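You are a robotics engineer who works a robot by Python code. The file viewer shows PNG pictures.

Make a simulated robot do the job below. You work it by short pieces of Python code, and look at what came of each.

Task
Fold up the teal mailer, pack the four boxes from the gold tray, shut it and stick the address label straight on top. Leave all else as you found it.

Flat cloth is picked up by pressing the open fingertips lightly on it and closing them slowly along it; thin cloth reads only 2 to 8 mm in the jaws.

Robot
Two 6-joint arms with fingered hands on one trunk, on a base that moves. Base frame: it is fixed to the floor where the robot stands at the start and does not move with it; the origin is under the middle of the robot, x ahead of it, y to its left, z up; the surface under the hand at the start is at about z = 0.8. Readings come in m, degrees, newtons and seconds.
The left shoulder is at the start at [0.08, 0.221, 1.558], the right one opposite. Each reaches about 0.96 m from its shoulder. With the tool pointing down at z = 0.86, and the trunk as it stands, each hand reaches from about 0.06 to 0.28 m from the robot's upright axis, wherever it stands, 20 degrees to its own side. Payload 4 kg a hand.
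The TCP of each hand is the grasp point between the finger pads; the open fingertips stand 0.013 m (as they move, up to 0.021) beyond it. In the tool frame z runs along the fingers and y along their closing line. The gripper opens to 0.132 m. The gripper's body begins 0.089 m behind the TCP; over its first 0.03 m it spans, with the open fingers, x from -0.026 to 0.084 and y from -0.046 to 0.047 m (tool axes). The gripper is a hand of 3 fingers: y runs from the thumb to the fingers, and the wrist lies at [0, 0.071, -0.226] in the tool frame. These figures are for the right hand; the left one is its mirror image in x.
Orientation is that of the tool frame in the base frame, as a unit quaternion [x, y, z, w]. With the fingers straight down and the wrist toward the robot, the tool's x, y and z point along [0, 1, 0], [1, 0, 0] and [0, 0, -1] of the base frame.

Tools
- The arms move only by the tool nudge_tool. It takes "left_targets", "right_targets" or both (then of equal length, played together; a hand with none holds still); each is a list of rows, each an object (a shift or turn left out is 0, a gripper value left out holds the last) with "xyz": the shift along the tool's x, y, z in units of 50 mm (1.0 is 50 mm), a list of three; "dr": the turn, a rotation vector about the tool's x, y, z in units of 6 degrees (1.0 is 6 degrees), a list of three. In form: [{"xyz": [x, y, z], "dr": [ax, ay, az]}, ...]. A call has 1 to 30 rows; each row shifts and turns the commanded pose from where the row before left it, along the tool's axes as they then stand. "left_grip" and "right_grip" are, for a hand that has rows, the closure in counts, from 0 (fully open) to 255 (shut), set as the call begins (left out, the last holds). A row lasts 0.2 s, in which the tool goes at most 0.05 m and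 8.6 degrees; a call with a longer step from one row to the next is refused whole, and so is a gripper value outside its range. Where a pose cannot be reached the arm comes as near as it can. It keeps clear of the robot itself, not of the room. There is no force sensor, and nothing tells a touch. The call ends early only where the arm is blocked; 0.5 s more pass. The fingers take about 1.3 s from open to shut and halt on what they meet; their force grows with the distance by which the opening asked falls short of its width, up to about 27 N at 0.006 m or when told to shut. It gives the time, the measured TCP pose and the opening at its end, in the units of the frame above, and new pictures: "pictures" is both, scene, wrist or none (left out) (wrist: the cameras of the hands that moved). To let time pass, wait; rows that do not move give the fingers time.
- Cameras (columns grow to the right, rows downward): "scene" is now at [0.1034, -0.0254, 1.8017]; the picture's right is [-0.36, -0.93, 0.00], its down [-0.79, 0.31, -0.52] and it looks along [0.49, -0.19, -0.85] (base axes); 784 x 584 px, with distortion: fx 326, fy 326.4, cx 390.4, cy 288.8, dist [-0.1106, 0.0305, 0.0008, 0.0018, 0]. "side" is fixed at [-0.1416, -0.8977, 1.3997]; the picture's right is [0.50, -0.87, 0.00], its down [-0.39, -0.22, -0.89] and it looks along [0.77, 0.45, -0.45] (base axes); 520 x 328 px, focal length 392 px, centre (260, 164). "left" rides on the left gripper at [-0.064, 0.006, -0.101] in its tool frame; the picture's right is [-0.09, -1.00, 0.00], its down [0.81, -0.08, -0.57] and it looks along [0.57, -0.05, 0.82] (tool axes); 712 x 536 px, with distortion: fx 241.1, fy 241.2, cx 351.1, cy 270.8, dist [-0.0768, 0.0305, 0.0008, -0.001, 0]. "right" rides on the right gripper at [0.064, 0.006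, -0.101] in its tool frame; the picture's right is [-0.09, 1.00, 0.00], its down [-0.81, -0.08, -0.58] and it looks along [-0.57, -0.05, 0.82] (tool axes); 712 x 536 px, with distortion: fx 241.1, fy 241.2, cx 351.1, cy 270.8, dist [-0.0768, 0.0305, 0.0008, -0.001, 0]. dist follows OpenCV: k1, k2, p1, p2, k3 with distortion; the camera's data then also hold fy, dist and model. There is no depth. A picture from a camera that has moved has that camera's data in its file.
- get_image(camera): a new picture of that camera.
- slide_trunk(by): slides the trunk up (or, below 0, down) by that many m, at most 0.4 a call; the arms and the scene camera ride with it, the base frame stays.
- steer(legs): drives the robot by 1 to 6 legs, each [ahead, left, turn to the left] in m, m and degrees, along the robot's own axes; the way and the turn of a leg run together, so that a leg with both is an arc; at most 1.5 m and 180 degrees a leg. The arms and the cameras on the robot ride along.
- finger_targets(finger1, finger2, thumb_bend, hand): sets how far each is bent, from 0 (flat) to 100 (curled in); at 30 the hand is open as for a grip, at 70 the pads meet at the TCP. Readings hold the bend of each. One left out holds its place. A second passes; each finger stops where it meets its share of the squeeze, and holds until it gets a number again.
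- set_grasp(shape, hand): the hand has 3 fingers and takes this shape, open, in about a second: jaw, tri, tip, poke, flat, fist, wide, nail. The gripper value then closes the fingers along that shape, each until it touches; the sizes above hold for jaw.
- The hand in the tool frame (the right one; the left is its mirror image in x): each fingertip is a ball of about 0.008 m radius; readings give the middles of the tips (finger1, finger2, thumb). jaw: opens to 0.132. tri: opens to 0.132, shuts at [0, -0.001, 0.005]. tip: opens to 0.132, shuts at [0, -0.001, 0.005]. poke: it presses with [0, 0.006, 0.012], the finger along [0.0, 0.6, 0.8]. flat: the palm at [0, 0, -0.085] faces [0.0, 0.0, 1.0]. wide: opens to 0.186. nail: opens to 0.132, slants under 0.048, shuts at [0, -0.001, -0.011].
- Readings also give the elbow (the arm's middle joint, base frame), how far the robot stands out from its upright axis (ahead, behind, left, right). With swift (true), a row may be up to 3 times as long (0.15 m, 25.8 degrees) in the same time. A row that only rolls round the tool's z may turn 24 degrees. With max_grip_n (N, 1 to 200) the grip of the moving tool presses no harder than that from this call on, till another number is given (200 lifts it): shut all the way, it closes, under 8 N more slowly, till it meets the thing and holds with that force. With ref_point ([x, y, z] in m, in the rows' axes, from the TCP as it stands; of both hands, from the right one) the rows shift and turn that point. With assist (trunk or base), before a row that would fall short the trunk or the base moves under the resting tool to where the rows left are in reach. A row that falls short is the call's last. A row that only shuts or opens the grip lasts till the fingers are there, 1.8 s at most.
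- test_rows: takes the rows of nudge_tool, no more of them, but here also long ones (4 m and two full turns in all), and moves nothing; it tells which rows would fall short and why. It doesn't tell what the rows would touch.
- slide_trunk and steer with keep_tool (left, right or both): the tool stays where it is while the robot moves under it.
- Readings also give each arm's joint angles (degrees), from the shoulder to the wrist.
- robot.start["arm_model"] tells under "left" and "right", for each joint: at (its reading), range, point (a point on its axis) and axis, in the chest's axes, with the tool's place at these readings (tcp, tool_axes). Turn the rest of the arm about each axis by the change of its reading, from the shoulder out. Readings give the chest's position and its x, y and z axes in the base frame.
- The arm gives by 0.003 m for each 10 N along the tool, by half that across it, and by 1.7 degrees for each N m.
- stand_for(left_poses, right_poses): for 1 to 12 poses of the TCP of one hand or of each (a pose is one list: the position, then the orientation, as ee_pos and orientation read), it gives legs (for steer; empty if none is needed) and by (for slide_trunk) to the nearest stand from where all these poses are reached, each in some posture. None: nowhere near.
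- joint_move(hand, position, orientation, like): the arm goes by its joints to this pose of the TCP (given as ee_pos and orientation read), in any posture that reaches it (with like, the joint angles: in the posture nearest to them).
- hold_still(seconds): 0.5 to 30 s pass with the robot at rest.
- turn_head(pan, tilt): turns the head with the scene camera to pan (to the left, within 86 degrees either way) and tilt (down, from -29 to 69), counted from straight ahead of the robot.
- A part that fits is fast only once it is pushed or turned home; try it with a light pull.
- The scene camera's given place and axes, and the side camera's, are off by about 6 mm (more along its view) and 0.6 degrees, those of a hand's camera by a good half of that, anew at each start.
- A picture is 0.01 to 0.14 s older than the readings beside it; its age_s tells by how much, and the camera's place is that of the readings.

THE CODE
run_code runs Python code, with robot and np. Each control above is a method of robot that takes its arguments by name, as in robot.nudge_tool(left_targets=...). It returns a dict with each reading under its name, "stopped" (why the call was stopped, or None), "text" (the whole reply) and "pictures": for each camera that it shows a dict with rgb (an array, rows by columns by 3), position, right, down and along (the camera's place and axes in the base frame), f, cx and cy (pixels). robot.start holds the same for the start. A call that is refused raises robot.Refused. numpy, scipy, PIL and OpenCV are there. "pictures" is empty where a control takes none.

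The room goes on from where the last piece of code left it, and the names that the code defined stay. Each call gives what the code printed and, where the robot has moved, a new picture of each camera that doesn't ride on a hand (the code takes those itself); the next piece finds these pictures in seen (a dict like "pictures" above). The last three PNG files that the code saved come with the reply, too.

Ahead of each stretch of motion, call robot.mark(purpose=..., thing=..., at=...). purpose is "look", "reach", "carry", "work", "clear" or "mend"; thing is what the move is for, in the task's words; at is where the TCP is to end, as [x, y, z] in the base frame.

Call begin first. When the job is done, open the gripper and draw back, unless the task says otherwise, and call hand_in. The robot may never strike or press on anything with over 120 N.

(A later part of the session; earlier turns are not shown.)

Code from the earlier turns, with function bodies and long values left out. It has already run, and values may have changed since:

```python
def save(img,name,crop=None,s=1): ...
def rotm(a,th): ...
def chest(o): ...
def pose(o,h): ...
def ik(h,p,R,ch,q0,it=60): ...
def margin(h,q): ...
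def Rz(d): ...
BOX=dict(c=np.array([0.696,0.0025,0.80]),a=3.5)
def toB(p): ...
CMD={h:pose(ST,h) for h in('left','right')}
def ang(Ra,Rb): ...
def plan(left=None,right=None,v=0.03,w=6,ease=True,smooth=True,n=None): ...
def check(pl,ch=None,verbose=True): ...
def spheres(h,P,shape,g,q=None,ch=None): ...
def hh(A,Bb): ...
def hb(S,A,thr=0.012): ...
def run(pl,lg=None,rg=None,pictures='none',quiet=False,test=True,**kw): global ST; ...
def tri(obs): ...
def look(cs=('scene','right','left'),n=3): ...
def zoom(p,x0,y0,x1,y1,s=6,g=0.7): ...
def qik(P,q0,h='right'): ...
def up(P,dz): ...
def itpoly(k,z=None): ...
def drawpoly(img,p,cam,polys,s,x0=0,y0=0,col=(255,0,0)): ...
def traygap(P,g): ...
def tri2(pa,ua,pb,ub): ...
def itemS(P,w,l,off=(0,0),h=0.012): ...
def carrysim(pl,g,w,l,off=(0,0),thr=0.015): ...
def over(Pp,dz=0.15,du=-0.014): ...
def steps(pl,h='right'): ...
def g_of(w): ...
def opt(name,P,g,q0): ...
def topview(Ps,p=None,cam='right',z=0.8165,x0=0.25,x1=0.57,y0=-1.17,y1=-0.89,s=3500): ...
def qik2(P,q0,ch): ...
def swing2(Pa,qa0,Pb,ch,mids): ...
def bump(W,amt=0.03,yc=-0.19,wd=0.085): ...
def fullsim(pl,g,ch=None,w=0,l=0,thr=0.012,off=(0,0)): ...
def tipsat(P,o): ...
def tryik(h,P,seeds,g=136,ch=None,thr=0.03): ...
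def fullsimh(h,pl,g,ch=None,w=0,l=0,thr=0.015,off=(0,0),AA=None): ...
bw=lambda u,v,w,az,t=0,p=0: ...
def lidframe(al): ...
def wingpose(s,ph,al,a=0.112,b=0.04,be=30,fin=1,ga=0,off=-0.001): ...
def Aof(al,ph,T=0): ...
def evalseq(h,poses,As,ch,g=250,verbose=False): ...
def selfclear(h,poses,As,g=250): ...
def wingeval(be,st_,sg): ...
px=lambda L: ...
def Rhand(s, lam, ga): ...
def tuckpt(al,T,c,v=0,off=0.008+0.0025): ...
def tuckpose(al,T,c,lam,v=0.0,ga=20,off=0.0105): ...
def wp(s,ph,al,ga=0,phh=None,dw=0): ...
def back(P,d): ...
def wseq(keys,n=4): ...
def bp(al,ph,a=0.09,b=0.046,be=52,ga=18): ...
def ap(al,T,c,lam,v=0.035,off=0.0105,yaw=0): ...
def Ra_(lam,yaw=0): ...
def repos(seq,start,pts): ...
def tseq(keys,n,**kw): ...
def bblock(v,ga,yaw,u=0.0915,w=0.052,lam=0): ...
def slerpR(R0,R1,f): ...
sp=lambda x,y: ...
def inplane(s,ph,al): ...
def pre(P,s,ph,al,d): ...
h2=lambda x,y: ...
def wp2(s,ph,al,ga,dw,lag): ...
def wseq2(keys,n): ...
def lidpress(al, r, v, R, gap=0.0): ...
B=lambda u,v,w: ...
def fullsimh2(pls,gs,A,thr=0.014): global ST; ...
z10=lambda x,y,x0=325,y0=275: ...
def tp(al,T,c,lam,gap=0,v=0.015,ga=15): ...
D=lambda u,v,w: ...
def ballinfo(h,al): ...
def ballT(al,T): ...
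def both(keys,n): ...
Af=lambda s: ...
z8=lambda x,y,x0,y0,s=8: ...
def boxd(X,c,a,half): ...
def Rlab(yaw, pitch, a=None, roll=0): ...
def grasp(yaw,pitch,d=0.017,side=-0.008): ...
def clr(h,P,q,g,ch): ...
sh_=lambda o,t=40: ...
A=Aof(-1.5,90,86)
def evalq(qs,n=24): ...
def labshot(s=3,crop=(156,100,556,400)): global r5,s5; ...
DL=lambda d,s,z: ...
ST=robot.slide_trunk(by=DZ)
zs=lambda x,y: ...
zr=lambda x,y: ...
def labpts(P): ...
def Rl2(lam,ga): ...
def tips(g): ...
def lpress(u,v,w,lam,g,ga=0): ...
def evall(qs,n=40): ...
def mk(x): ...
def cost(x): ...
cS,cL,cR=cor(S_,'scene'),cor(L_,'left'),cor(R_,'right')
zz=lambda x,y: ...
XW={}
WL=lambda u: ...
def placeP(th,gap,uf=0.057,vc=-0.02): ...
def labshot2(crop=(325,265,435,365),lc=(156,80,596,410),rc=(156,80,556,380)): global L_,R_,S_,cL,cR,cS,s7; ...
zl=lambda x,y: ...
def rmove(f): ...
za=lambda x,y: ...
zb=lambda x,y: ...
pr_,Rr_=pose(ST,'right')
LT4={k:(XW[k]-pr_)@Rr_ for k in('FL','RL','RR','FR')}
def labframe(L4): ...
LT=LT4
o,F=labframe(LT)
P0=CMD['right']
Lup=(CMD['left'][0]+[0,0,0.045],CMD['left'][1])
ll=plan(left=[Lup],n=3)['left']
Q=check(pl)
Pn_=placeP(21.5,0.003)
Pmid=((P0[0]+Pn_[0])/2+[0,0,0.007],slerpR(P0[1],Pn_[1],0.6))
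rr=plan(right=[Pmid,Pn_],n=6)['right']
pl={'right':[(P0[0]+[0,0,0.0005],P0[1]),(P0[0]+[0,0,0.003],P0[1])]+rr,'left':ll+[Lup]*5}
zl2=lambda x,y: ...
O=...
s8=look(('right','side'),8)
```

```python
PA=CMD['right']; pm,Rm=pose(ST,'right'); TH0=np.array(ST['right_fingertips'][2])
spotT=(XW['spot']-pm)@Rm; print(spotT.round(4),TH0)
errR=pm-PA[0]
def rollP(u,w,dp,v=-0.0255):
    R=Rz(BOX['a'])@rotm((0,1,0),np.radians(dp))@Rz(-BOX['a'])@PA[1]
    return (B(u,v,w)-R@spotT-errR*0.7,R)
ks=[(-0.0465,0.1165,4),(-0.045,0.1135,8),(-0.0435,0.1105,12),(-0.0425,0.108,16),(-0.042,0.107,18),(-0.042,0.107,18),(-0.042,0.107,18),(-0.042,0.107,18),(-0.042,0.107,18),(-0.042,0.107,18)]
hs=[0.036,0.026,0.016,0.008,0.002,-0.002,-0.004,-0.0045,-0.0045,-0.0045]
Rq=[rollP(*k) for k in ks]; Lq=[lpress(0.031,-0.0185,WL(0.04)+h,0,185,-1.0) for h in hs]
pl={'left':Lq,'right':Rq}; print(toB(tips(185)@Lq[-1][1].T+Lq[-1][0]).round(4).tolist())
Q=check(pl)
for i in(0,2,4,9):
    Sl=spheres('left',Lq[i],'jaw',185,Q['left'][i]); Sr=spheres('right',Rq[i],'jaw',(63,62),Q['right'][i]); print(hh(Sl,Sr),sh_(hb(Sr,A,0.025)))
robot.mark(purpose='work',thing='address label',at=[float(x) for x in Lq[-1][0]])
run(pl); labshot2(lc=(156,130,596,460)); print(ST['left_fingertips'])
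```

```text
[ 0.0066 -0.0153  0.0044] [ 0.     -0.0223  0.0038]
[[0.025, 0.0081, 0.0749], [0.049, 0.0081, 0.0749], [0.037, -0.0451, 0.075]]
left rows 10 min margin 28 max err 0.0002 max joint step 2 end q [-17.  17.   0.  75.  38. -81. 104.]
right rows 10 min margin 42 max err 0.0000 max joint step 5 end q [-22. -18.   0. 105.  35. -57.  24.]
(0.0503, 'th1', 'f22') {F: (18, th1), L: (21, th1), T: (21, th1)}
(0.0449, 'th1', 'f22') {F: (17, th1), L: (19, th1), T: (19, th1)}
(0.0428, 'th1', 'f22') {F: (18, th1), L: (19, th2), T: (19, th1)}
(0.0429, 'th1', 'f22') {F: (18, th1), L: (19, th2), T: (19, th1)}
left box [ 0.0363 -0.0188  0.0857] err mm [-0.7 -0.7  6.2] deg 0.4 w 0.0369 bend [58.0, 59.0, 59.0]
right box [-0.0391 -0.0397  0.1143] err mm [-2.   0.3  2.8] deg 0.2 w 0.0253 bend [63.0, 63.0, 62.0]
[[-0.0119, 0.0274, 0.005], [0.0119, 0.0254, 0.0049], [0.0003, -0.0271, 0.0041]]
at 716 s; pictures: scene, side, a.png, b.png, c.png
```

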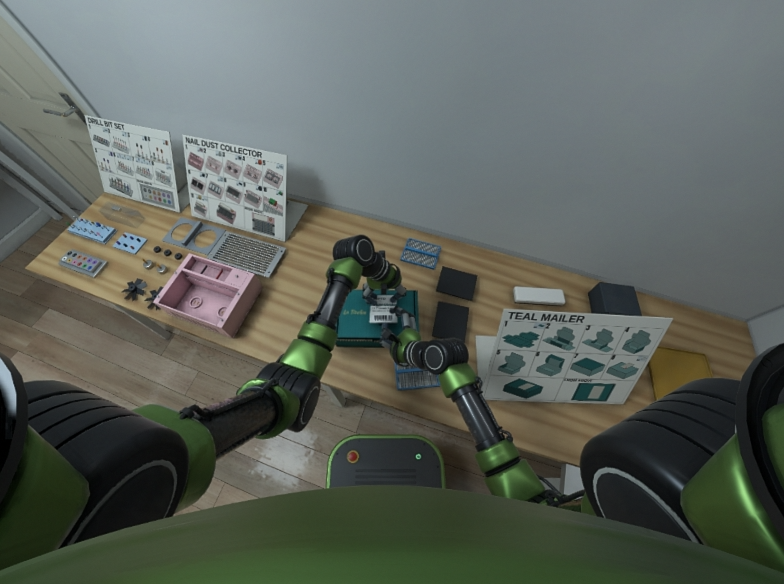

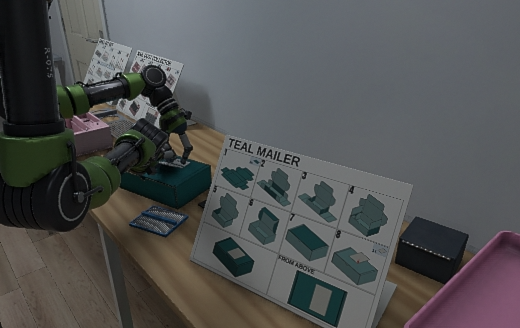

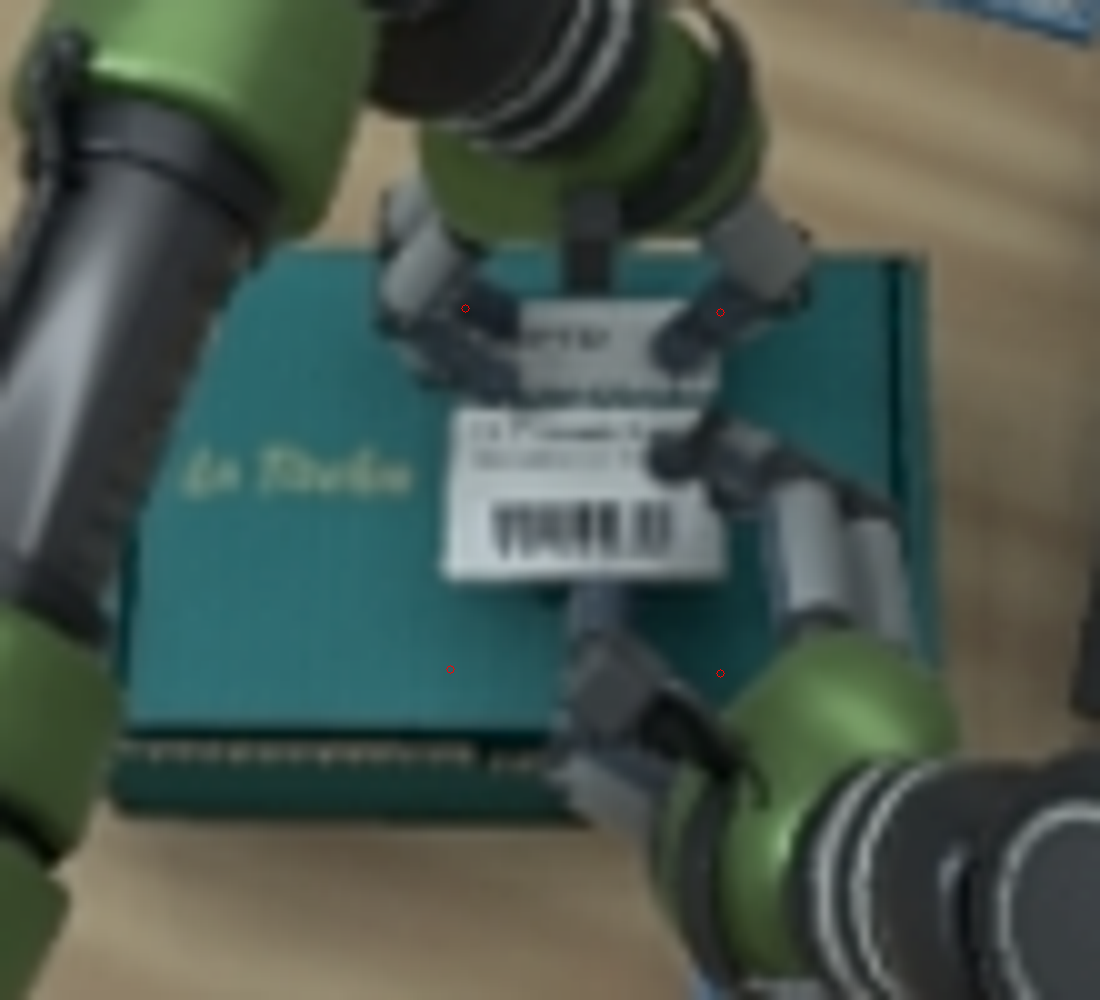

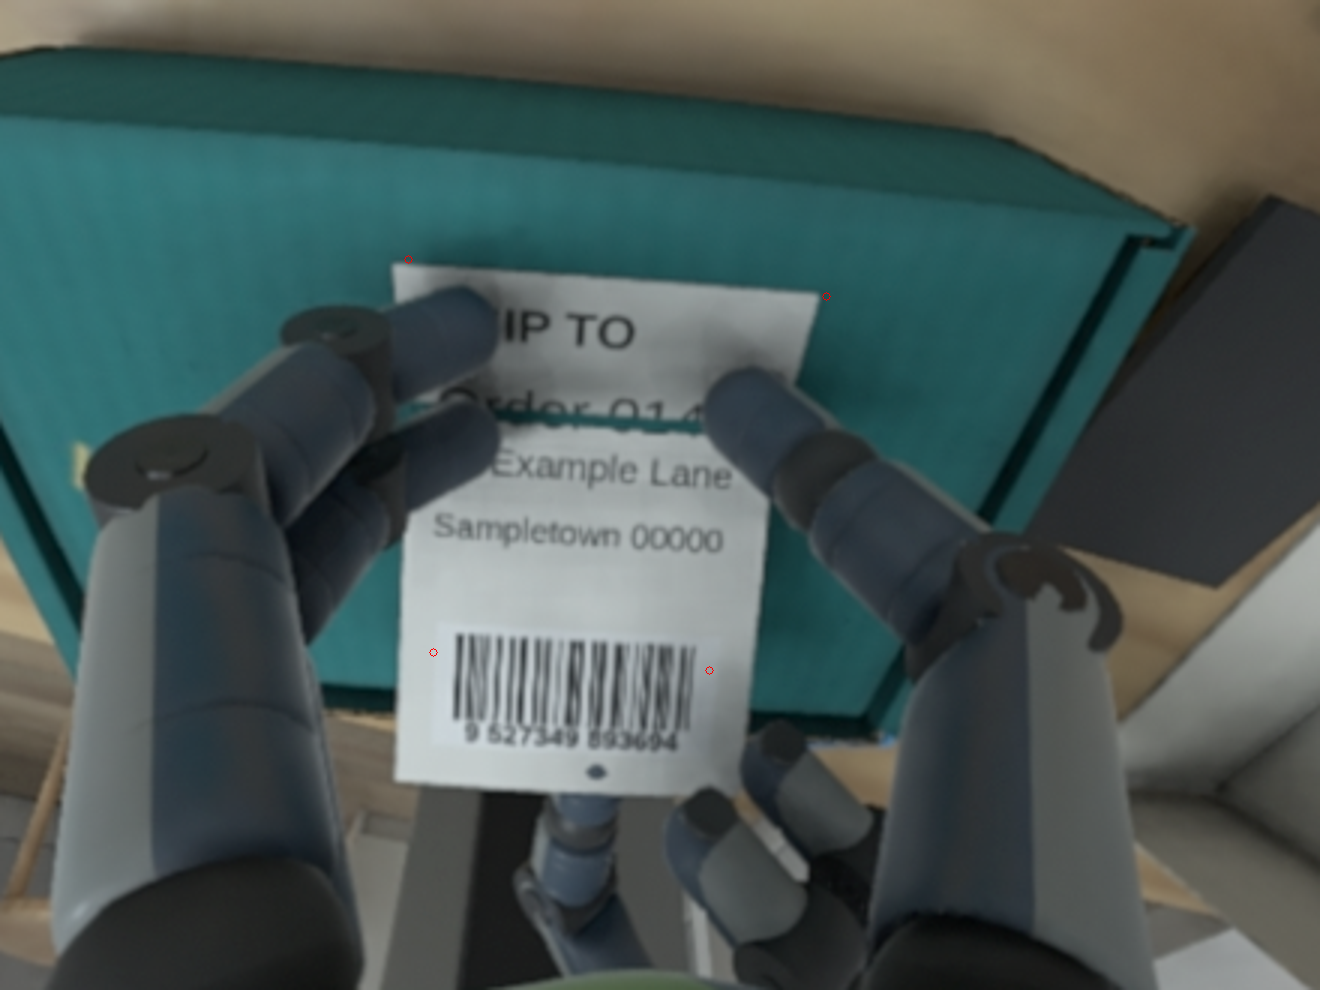

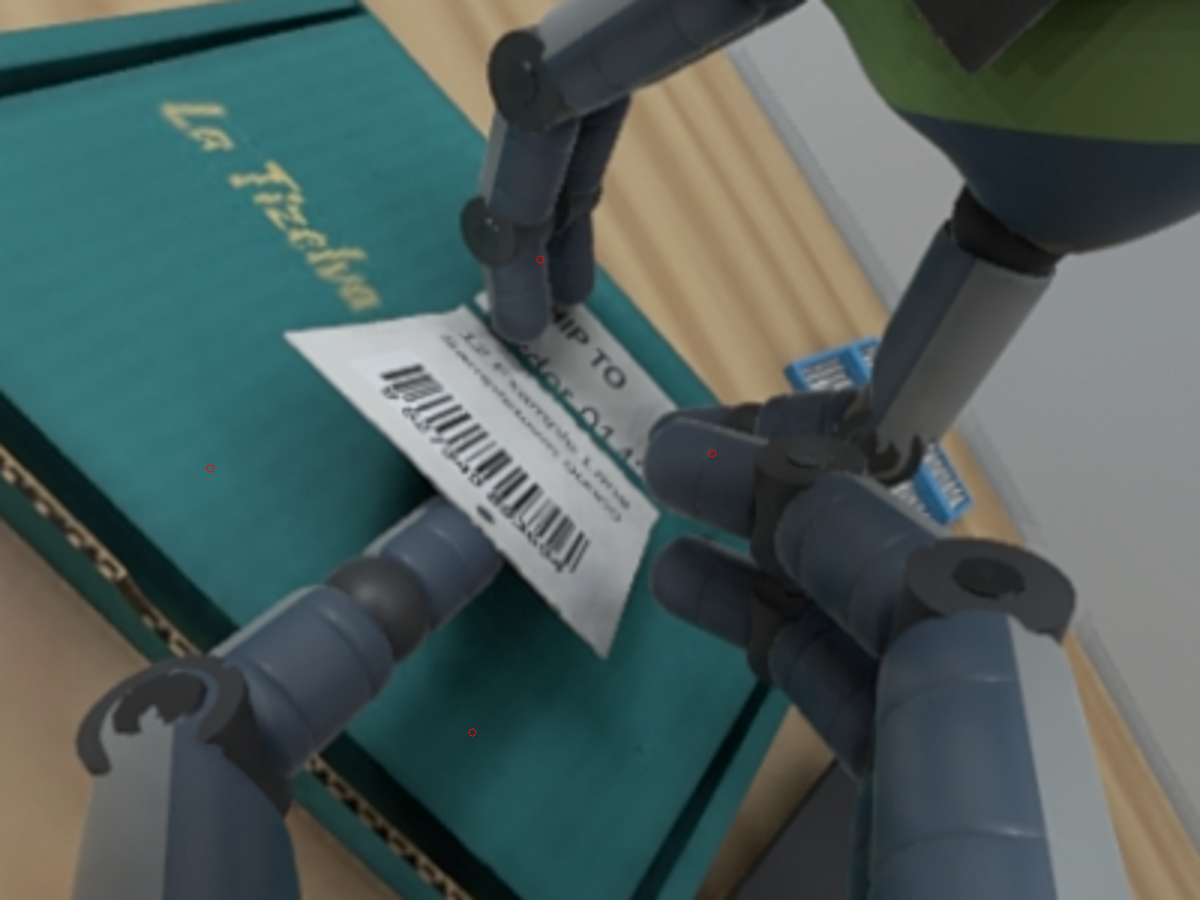

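```python
Lq=[lpress(0.031-d,-0.0185,WL(0.04)+h,0,185,-1.0) for h,d in((0.002,0),(0.012,0.001),(0.022,0.004),(0.026,0.008))]
robot.mark(purpose='work',thing='address label',at=[float(x) for x in Lq[-1][0]])
run({'left':Lq}); labshot2(lc=(156,130,596,460))
s8=look(('right','side'),8); save(zoom(s8['side'],115,130,215,210,12,0.7),'a.png')
```

```text
left box [ 0.0295 -0.0185  0.1102] err mm [ 0.5 -0.4  0.2] deg 0.0 w 0.0365 bend [59.0, 59.0, 59.0]
at 718 s; pictures: scene, side, b.png, c.png, a.png
```

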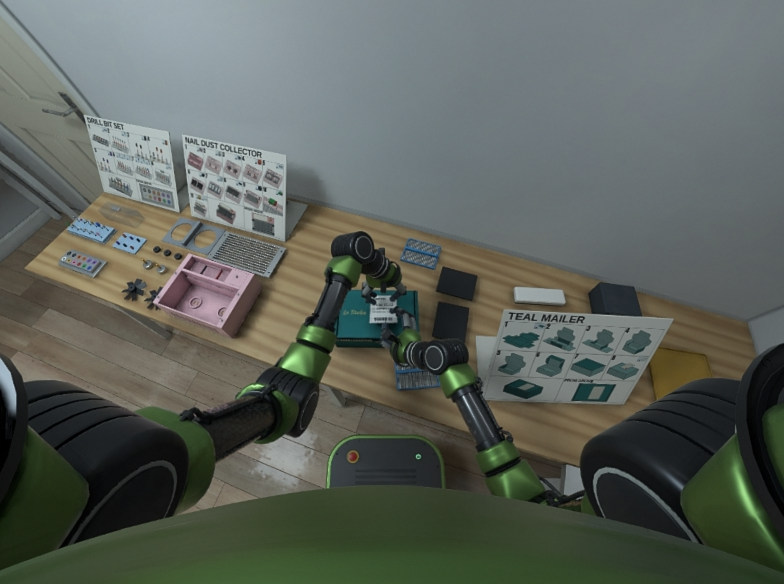

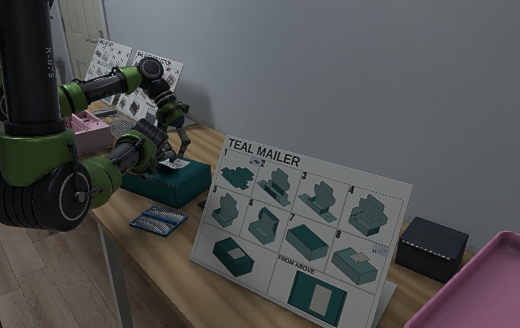

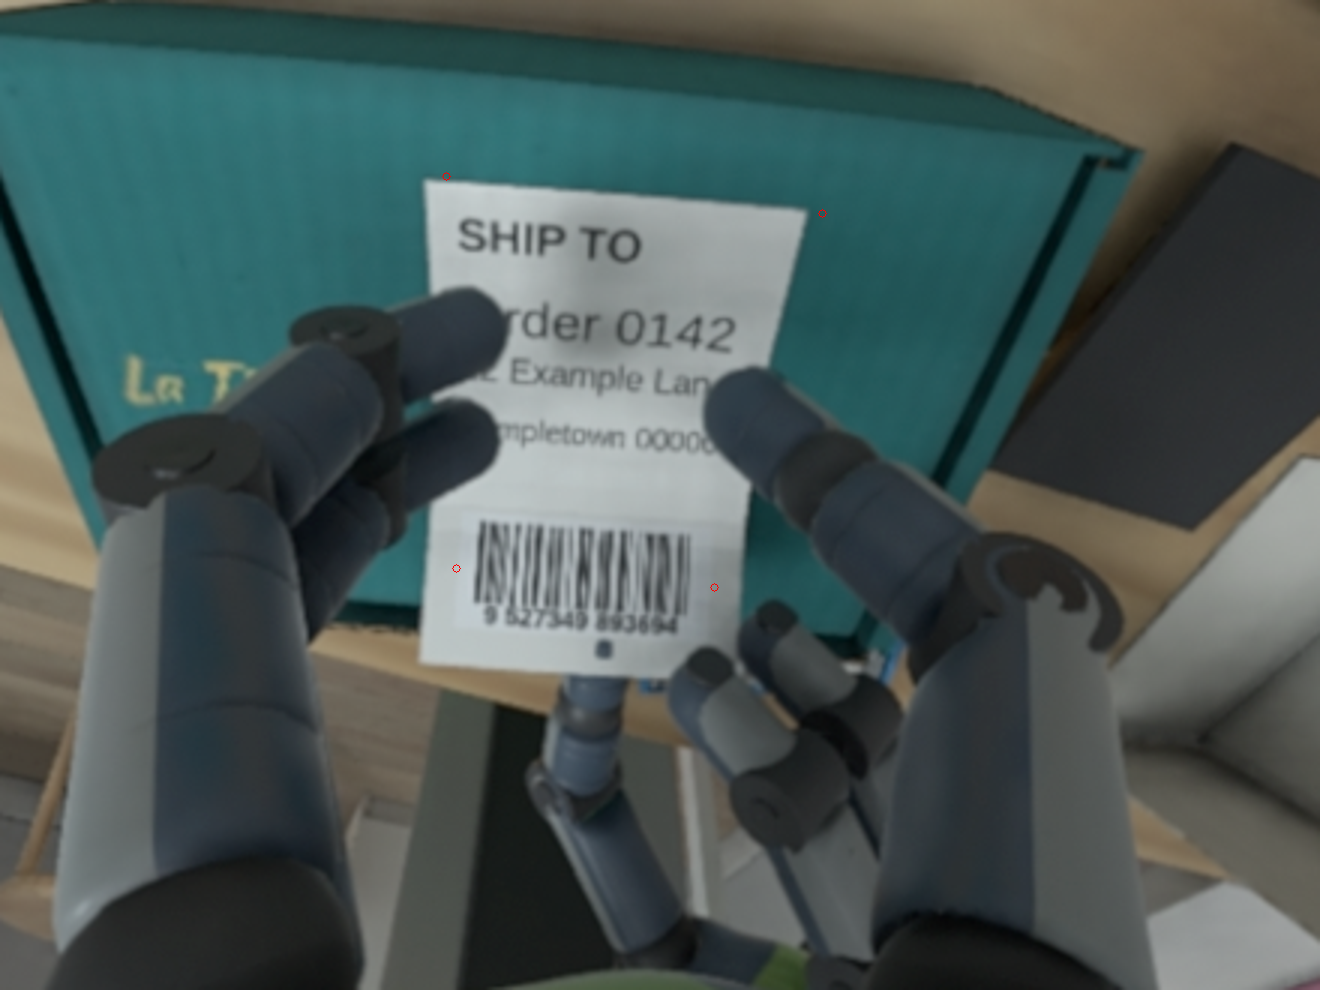

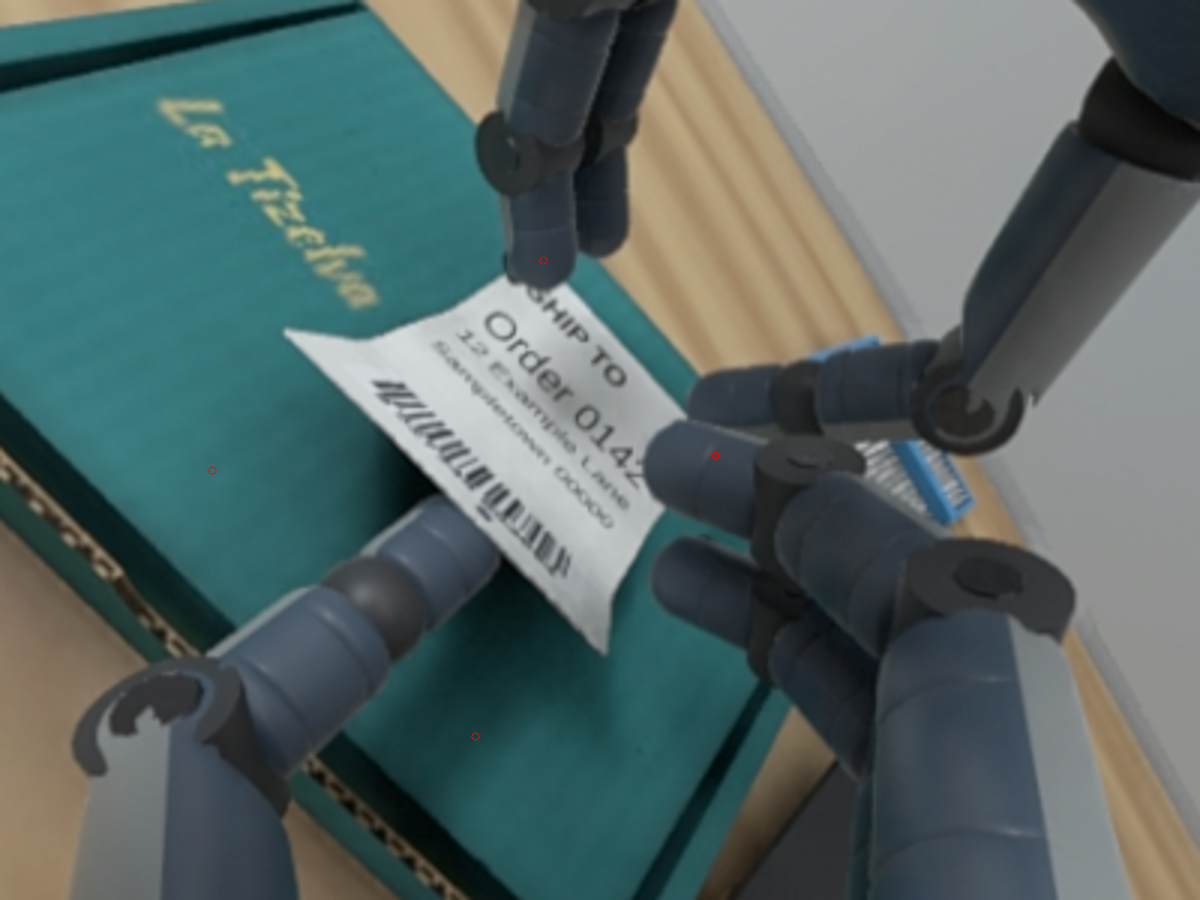

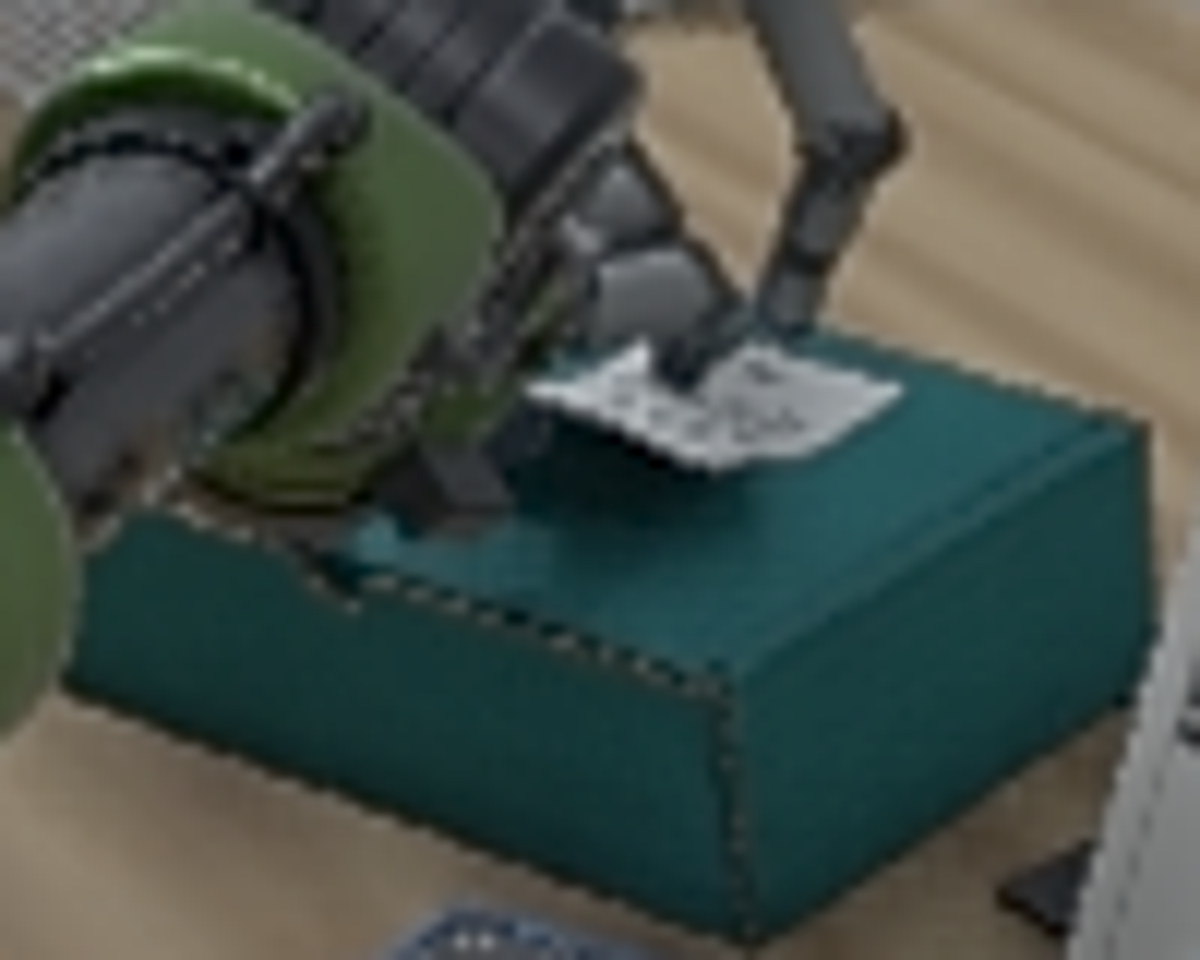

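```python
errR=pose(ST,'right')[0]-CMD['right'][0]; print(errR.round(4))
for dp in(22,30,40):
  Pr=rollP(-0.042,0.096,dp); qr=qik(Pr,ST['right_joint angles']); Sr=spheres('right',Pr,'jaw',(63,62),qr); print('dp',dp,sh_(hb(Sr,A,0.025)),toB(Pr[0]+np.array(ST['right_fingertips'])@Pr[1].T).round(3).tolist(),margin('right',qr).round(0))
  for uc,vc,g,lam,ga in((0.004,-0.0185,185,0,-1),(0.004,-0.0185,185,-8,-1),(0.004,-0.012,215,0,-1),(0.0,-0.015,255,0,20),(0.0,-0.015,255,-8,30)):
    Pl=lpress(uc,vc,WL(0)-0.001,lam,g,ga); ql,e=ik('left',*Pl,chest(ST),np.array(ST['left_joint angles']),200); Sl=spheres('left',Pl,'jaw',g,ql)
    print('   ',(uc,vc,g,lam,ga),hh(Sl,Sr),round(margin('left',ql)),toB(tips(g)@Pl[1].T+Pl[0]).round(3).tolist())
```

```text
[-0.0016 -0.0009  0.0012]
dp 22 {F: (11, th1), L: (9, th2), T: (11, th1)} [[-0.018, -0.043, 0.117], [-0.023, -0.06, 0.101], [-0.047, -0.025, 0.087]] 43.0
    (0.004, -0.0185, 185, 0, -1) (0.0151, 'th1', 'f22') 33 [[-0.002, 0.008, 0.077], [0.022, 0.008, 0.077], [0.01, -0.045, 0.077]]
    (0.004, -0.0185, 185, -8, -1) (0.0062, 'th1', 'f22') 27 [[-0.014, 0.008, 0.081], [0.01, 0.008, 0.077], [-0.002, -0.045, 0.079]]
    (0.004, -0.012, 215, 0, -1) (0.0135, 'th1', 'f12') 32 [[-0.002, 0.007, 0.077], [0.022, 0.007, 0.077], [0.01, -0.031, 0.078]]
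    (0.0, -0.015, 255, 0, 20) (0.0094, 'th1', 'f12') 32 [[-0.006, -0.007, 0.077], [0.018, -0.007, 0.077], [0.006, -0.023, 0.084]]
    (0.0, -0.015, 255, -8, 30) (0.0059, 'th1', 'f12') 28 [[-0.018, -0.008, 0.081], [0.005, -0.008, 0.077], [-0.005, -0.022, 0.088]]
dp 30 {F: (15, th1), L: (10, th2), T: (15, th2)} [[-0.015, -0.043, 0.114], [-0.023, -0.06, 0.099], [-0.048, -0.025, 0.088]] 43.0
    (0.004, -0.0185, 185, 0, -1) (0.0116, 'th0', 'f11') 33 [[-0.002, 0.008, 0.077], [0.022, 0.008, 0.077], [0.01, -0.045, 0.077]]
    (0.004, -0.0185, 185, -8, -1) (0.0057, 'th1', 'f22') 27 [[-0.014, 0.008, 0.081], [0.01, 0.008, 0.077], [-0.002, -0.045, 0.079]]
    (0.004, -0.012, 215, 0, -1) (0.0098, 'th0', 'f11') 32 [[-0.002, 0.007, 0.077], [0.022, 0.007, 0.077], [0.01, -0.031, 0.078]]
    (0.0, -0.015, 255, 0, 20) (0.0067, 'th1', 'f12') 32 [[-0.006, -0.007, 0.077], [0.018, -0.007, 0.077], [0.006, -0.023, 0.084]]
    (0.0, -0.015, 255, -8, 30) (0.0037, 'th1', 'f12') 28 [[-0.018, -0.008, 0.081], [0.005, -0.008, 0.077], [-0.005, -0.022, 0.088]]
dp 40 {F: (20, th1), L: (11, th2), T: (18, th2)} [[-0.012, -0.043, 0.109], [-0.022, -0.06, 0.095], [-0.049, -0.025, 0.089]] 33.0
    (0.004, -0.0185, 185, 0, -1) (0.0062, 'th0', 'f11') 33 [[-0.002, 0.008, 0.077], [0.022, 0.008, 0.077], [0.01, -0.045, 0.077]]
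    (0.004, -0.0185, 185, -8, -1) (0.0025, 'th0', 'f11') 27 [[-0.014, 0.008, 0.081], [0.01, 0.008, 0.077], [-0.002, -0.045, 0.079]]
    (0.004, -0.012, 215, 0, -1) (0.0034, 'th0', 'f11') 32 [[-0.002, 0.007, 0.077], [0.022, 0.007, 0.077], [0.01, -0.031, 0.078]]
    (0.0, -0.015, 255, 0, 20) (0.0044, 'th1', 'f12') 32 [[-0.006, -0.007, 0.077], [0.018, -0.007, 0.077], [0.006, -0.023, 0.084]]
    (0.0, -0.015, 255, -8, 30) (0.0025, 'th1', 'f12') 28 [[-0.018, -0.008, 0.081], [0.005, -0.008, 0.077], [-0.005, -0.022, 0.088]]
at 718 s; pictures: none, as the robot has not moved
```

```python
ks=[(-0.0418,0.1045,19),(-0.0413,0.1005,20.5),(-0.0408,0.097,21.5),(-0.0405,0.0955,22)]+[(-0.0405,0.0955,22)]*5
hs=[(0.026,0.018),(0.025,0.011),(0.019,0.006),(0.011,0.004),(0.004,0.004),(-0.001,0.004),(-0.0035,0.004),(-0.004,0.004),(-0.004,0.004)]
Rq=[rollP(*k) for k in ks]; Lq=[lpress(u,-0.0185,WL(0.01)+h,0,185,-1.0) for h,u in hs]
pl={'left':Lq,'right':Rq}; Q=check(pl)
for i in(0,2,4,8):
    Sl=spheres('left',Lq[i],'jaw',185,Q['left'][i]); Sr=spheres('right',Rq[i],'jaw',(63,62),Q['right'][i]); print(hh(Sl,Sr),sh_(hb(Sr,A,0.025)))
robot.mark(purpose='work',thing='address label',at=[float(x) for x in Lq[-1][0]])
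run(pl); labshot2(lc=(156,70,596,400)); print(ST['left_fingertips'])
```

```text
left rows 9 min margin 29 max err 0.0001 max joint step 1 end q [-18.  13.   0.  81.  37. -82. 106.]
right rows 9 min margin 42 max err 0.0001 max joint step 1 end q [-21. -16.   0. 104.  35. -61.  26.]
(0.0297, 'th1', 'f12') {F: (17, th1), L: (17, th2), T: (18, th1)}
(0.0171, 'th1', 'f12') {F: (12, th1), L: (10, th2), T: (12, th1)}
(0.0139, 'th1', 'f22') {F: (11, th1), L: (9, th2), T: (11, th1)}
(0.0137, 'th1', 'f22') {F: (11, th1), L: (9, th2), T: (11, th1)}
left box [ 0.0093 -0.0181  0.085 ] err mm [-0.7  0.   5.9] deg 0.5 w 0.0352 bend [59.0, 59.0, 59.0]
right box [-0.0357 -0.0398  0.102 ] err mm [-0.6  0.6  1.4] deg 0.4 w 0.0258 bend [63.0, 63.0, 62.0]
[[-0.0125, 0.025, 0.0053], [0.0119, 0.0254, 0.0049], [0.0003, -0.0271, 0.0041]]
at 721 s; pictures: scene, side, a.png, b.png, c.png
```

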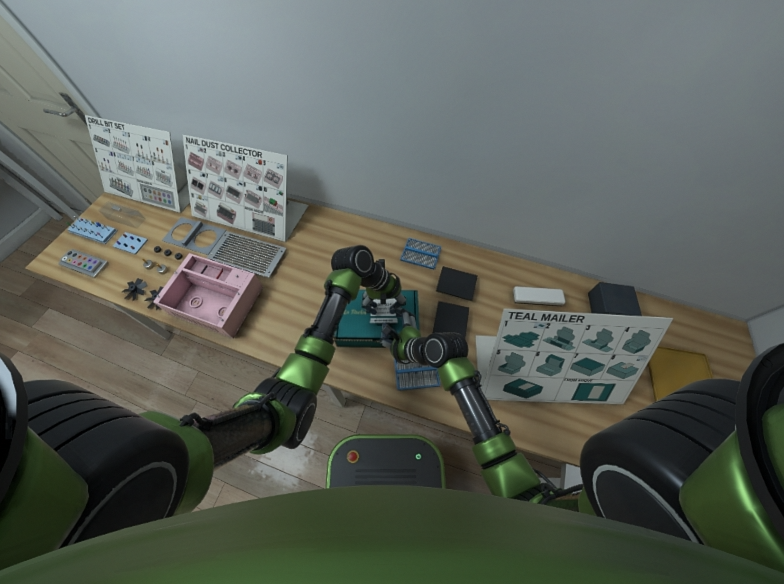

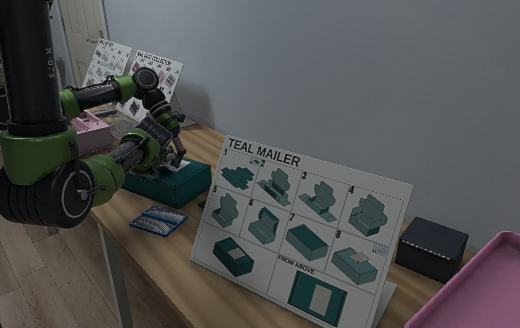

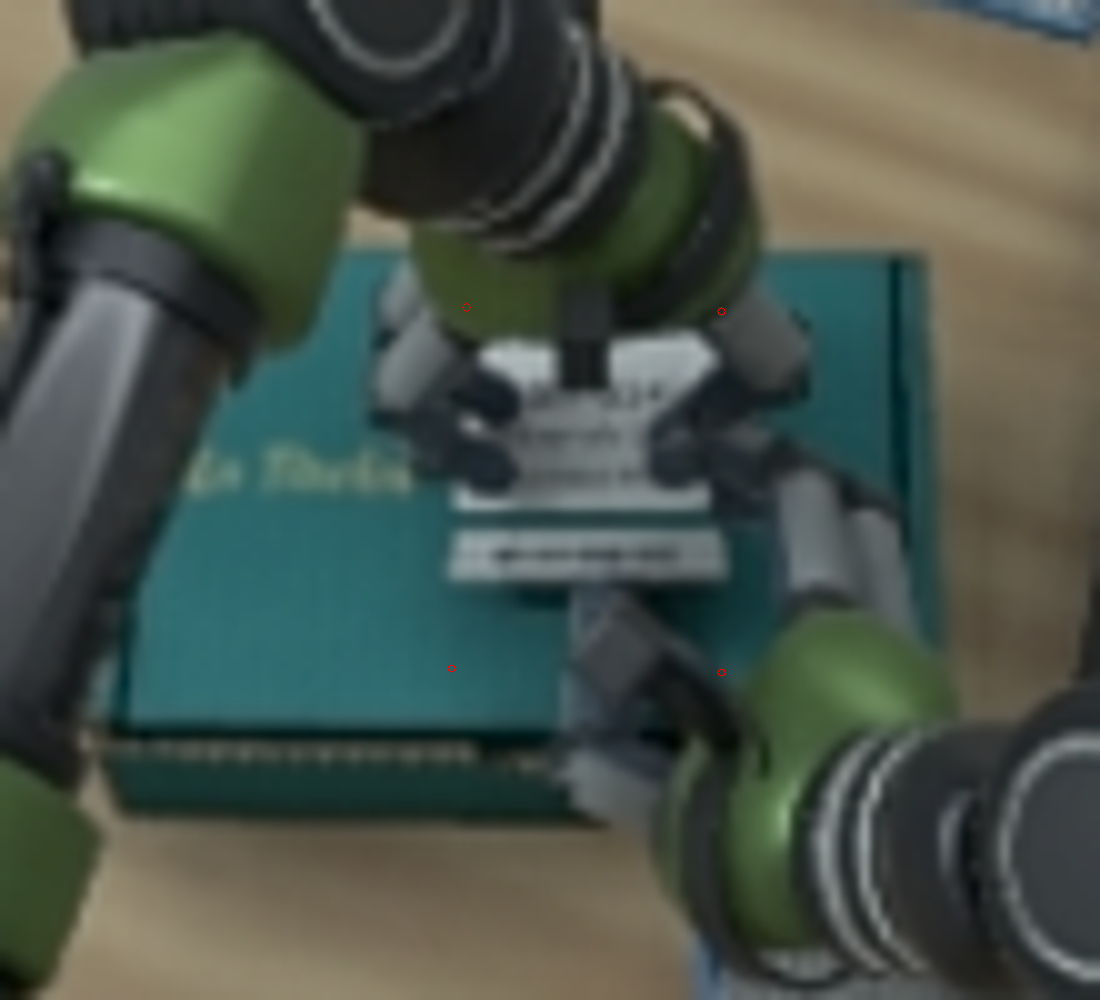

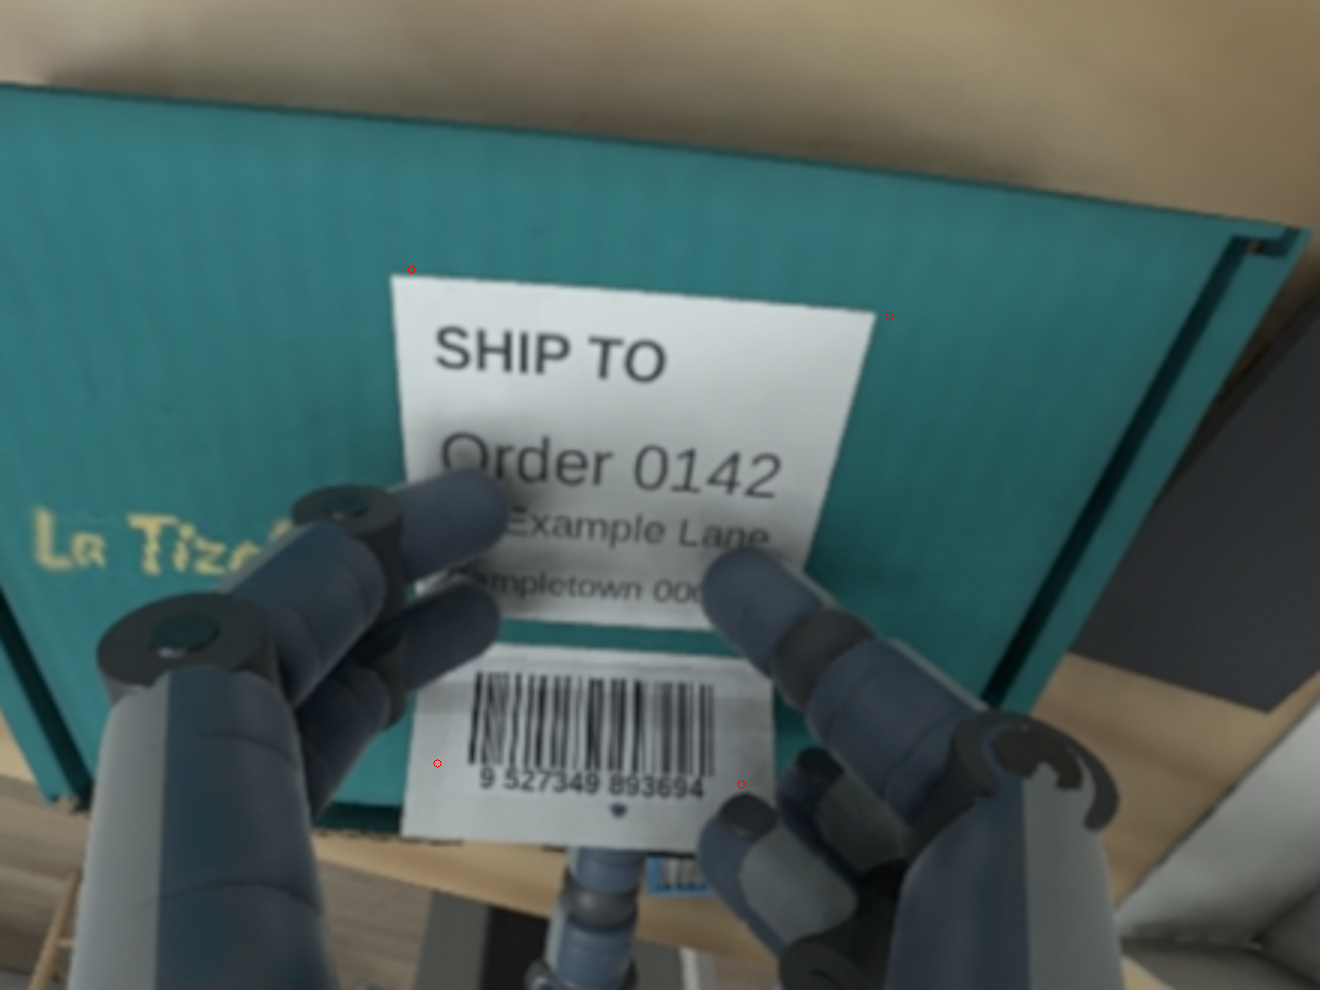

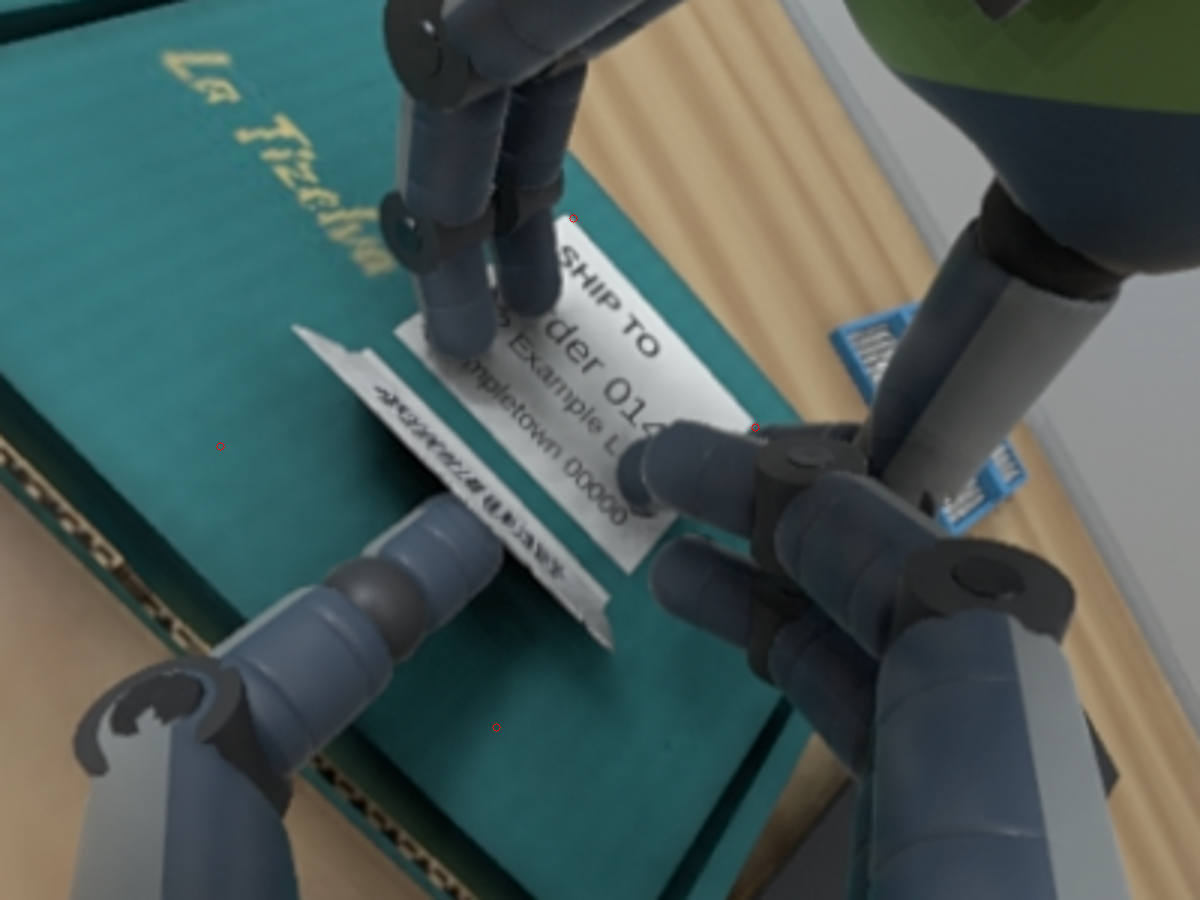

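```python
ks=[(-0.043,0.0955,22),(-0.046,0.0955,22),(-0.0495,0.0955,22),(-0.053,0.0955,22)]
Rq=[rollP(*k) for k in ks]; print(sh_(hb(spheres('right',Rq[-1],'jaw',(63,62)),A,0.025)))
robot.mark(purpose='clear',thing='address label',at=[float(x) for x in Rq[-1][0]])
run({'right':Rq}); labshot2(lc=(156,70,596,400)); print(ST['left_fingertips'],ST['right_fingertips'])
```

```text
{F: (8, th1), L: (9, th2), T: (11, th2)}
right box [-0.0474 -0.0399  0.1022] err mm [0.2 0.6 1.6] deg 0.4 w 0.0242 bend [63.0, 63.0, 63.0]
[[-0.0118, 0.0257, 0.0048], [0.0119, 0.0254, 0.0049], [0.0003, -0.0271, 0.0041]] [[0.0124, 0.0208, 0.0059], [-0.0119, 0.0199, 0.0046], [-0.0002, -0.0211, 0.004]]
at 722 s; pictures: scene, side, a.png, b.png, c.png
```

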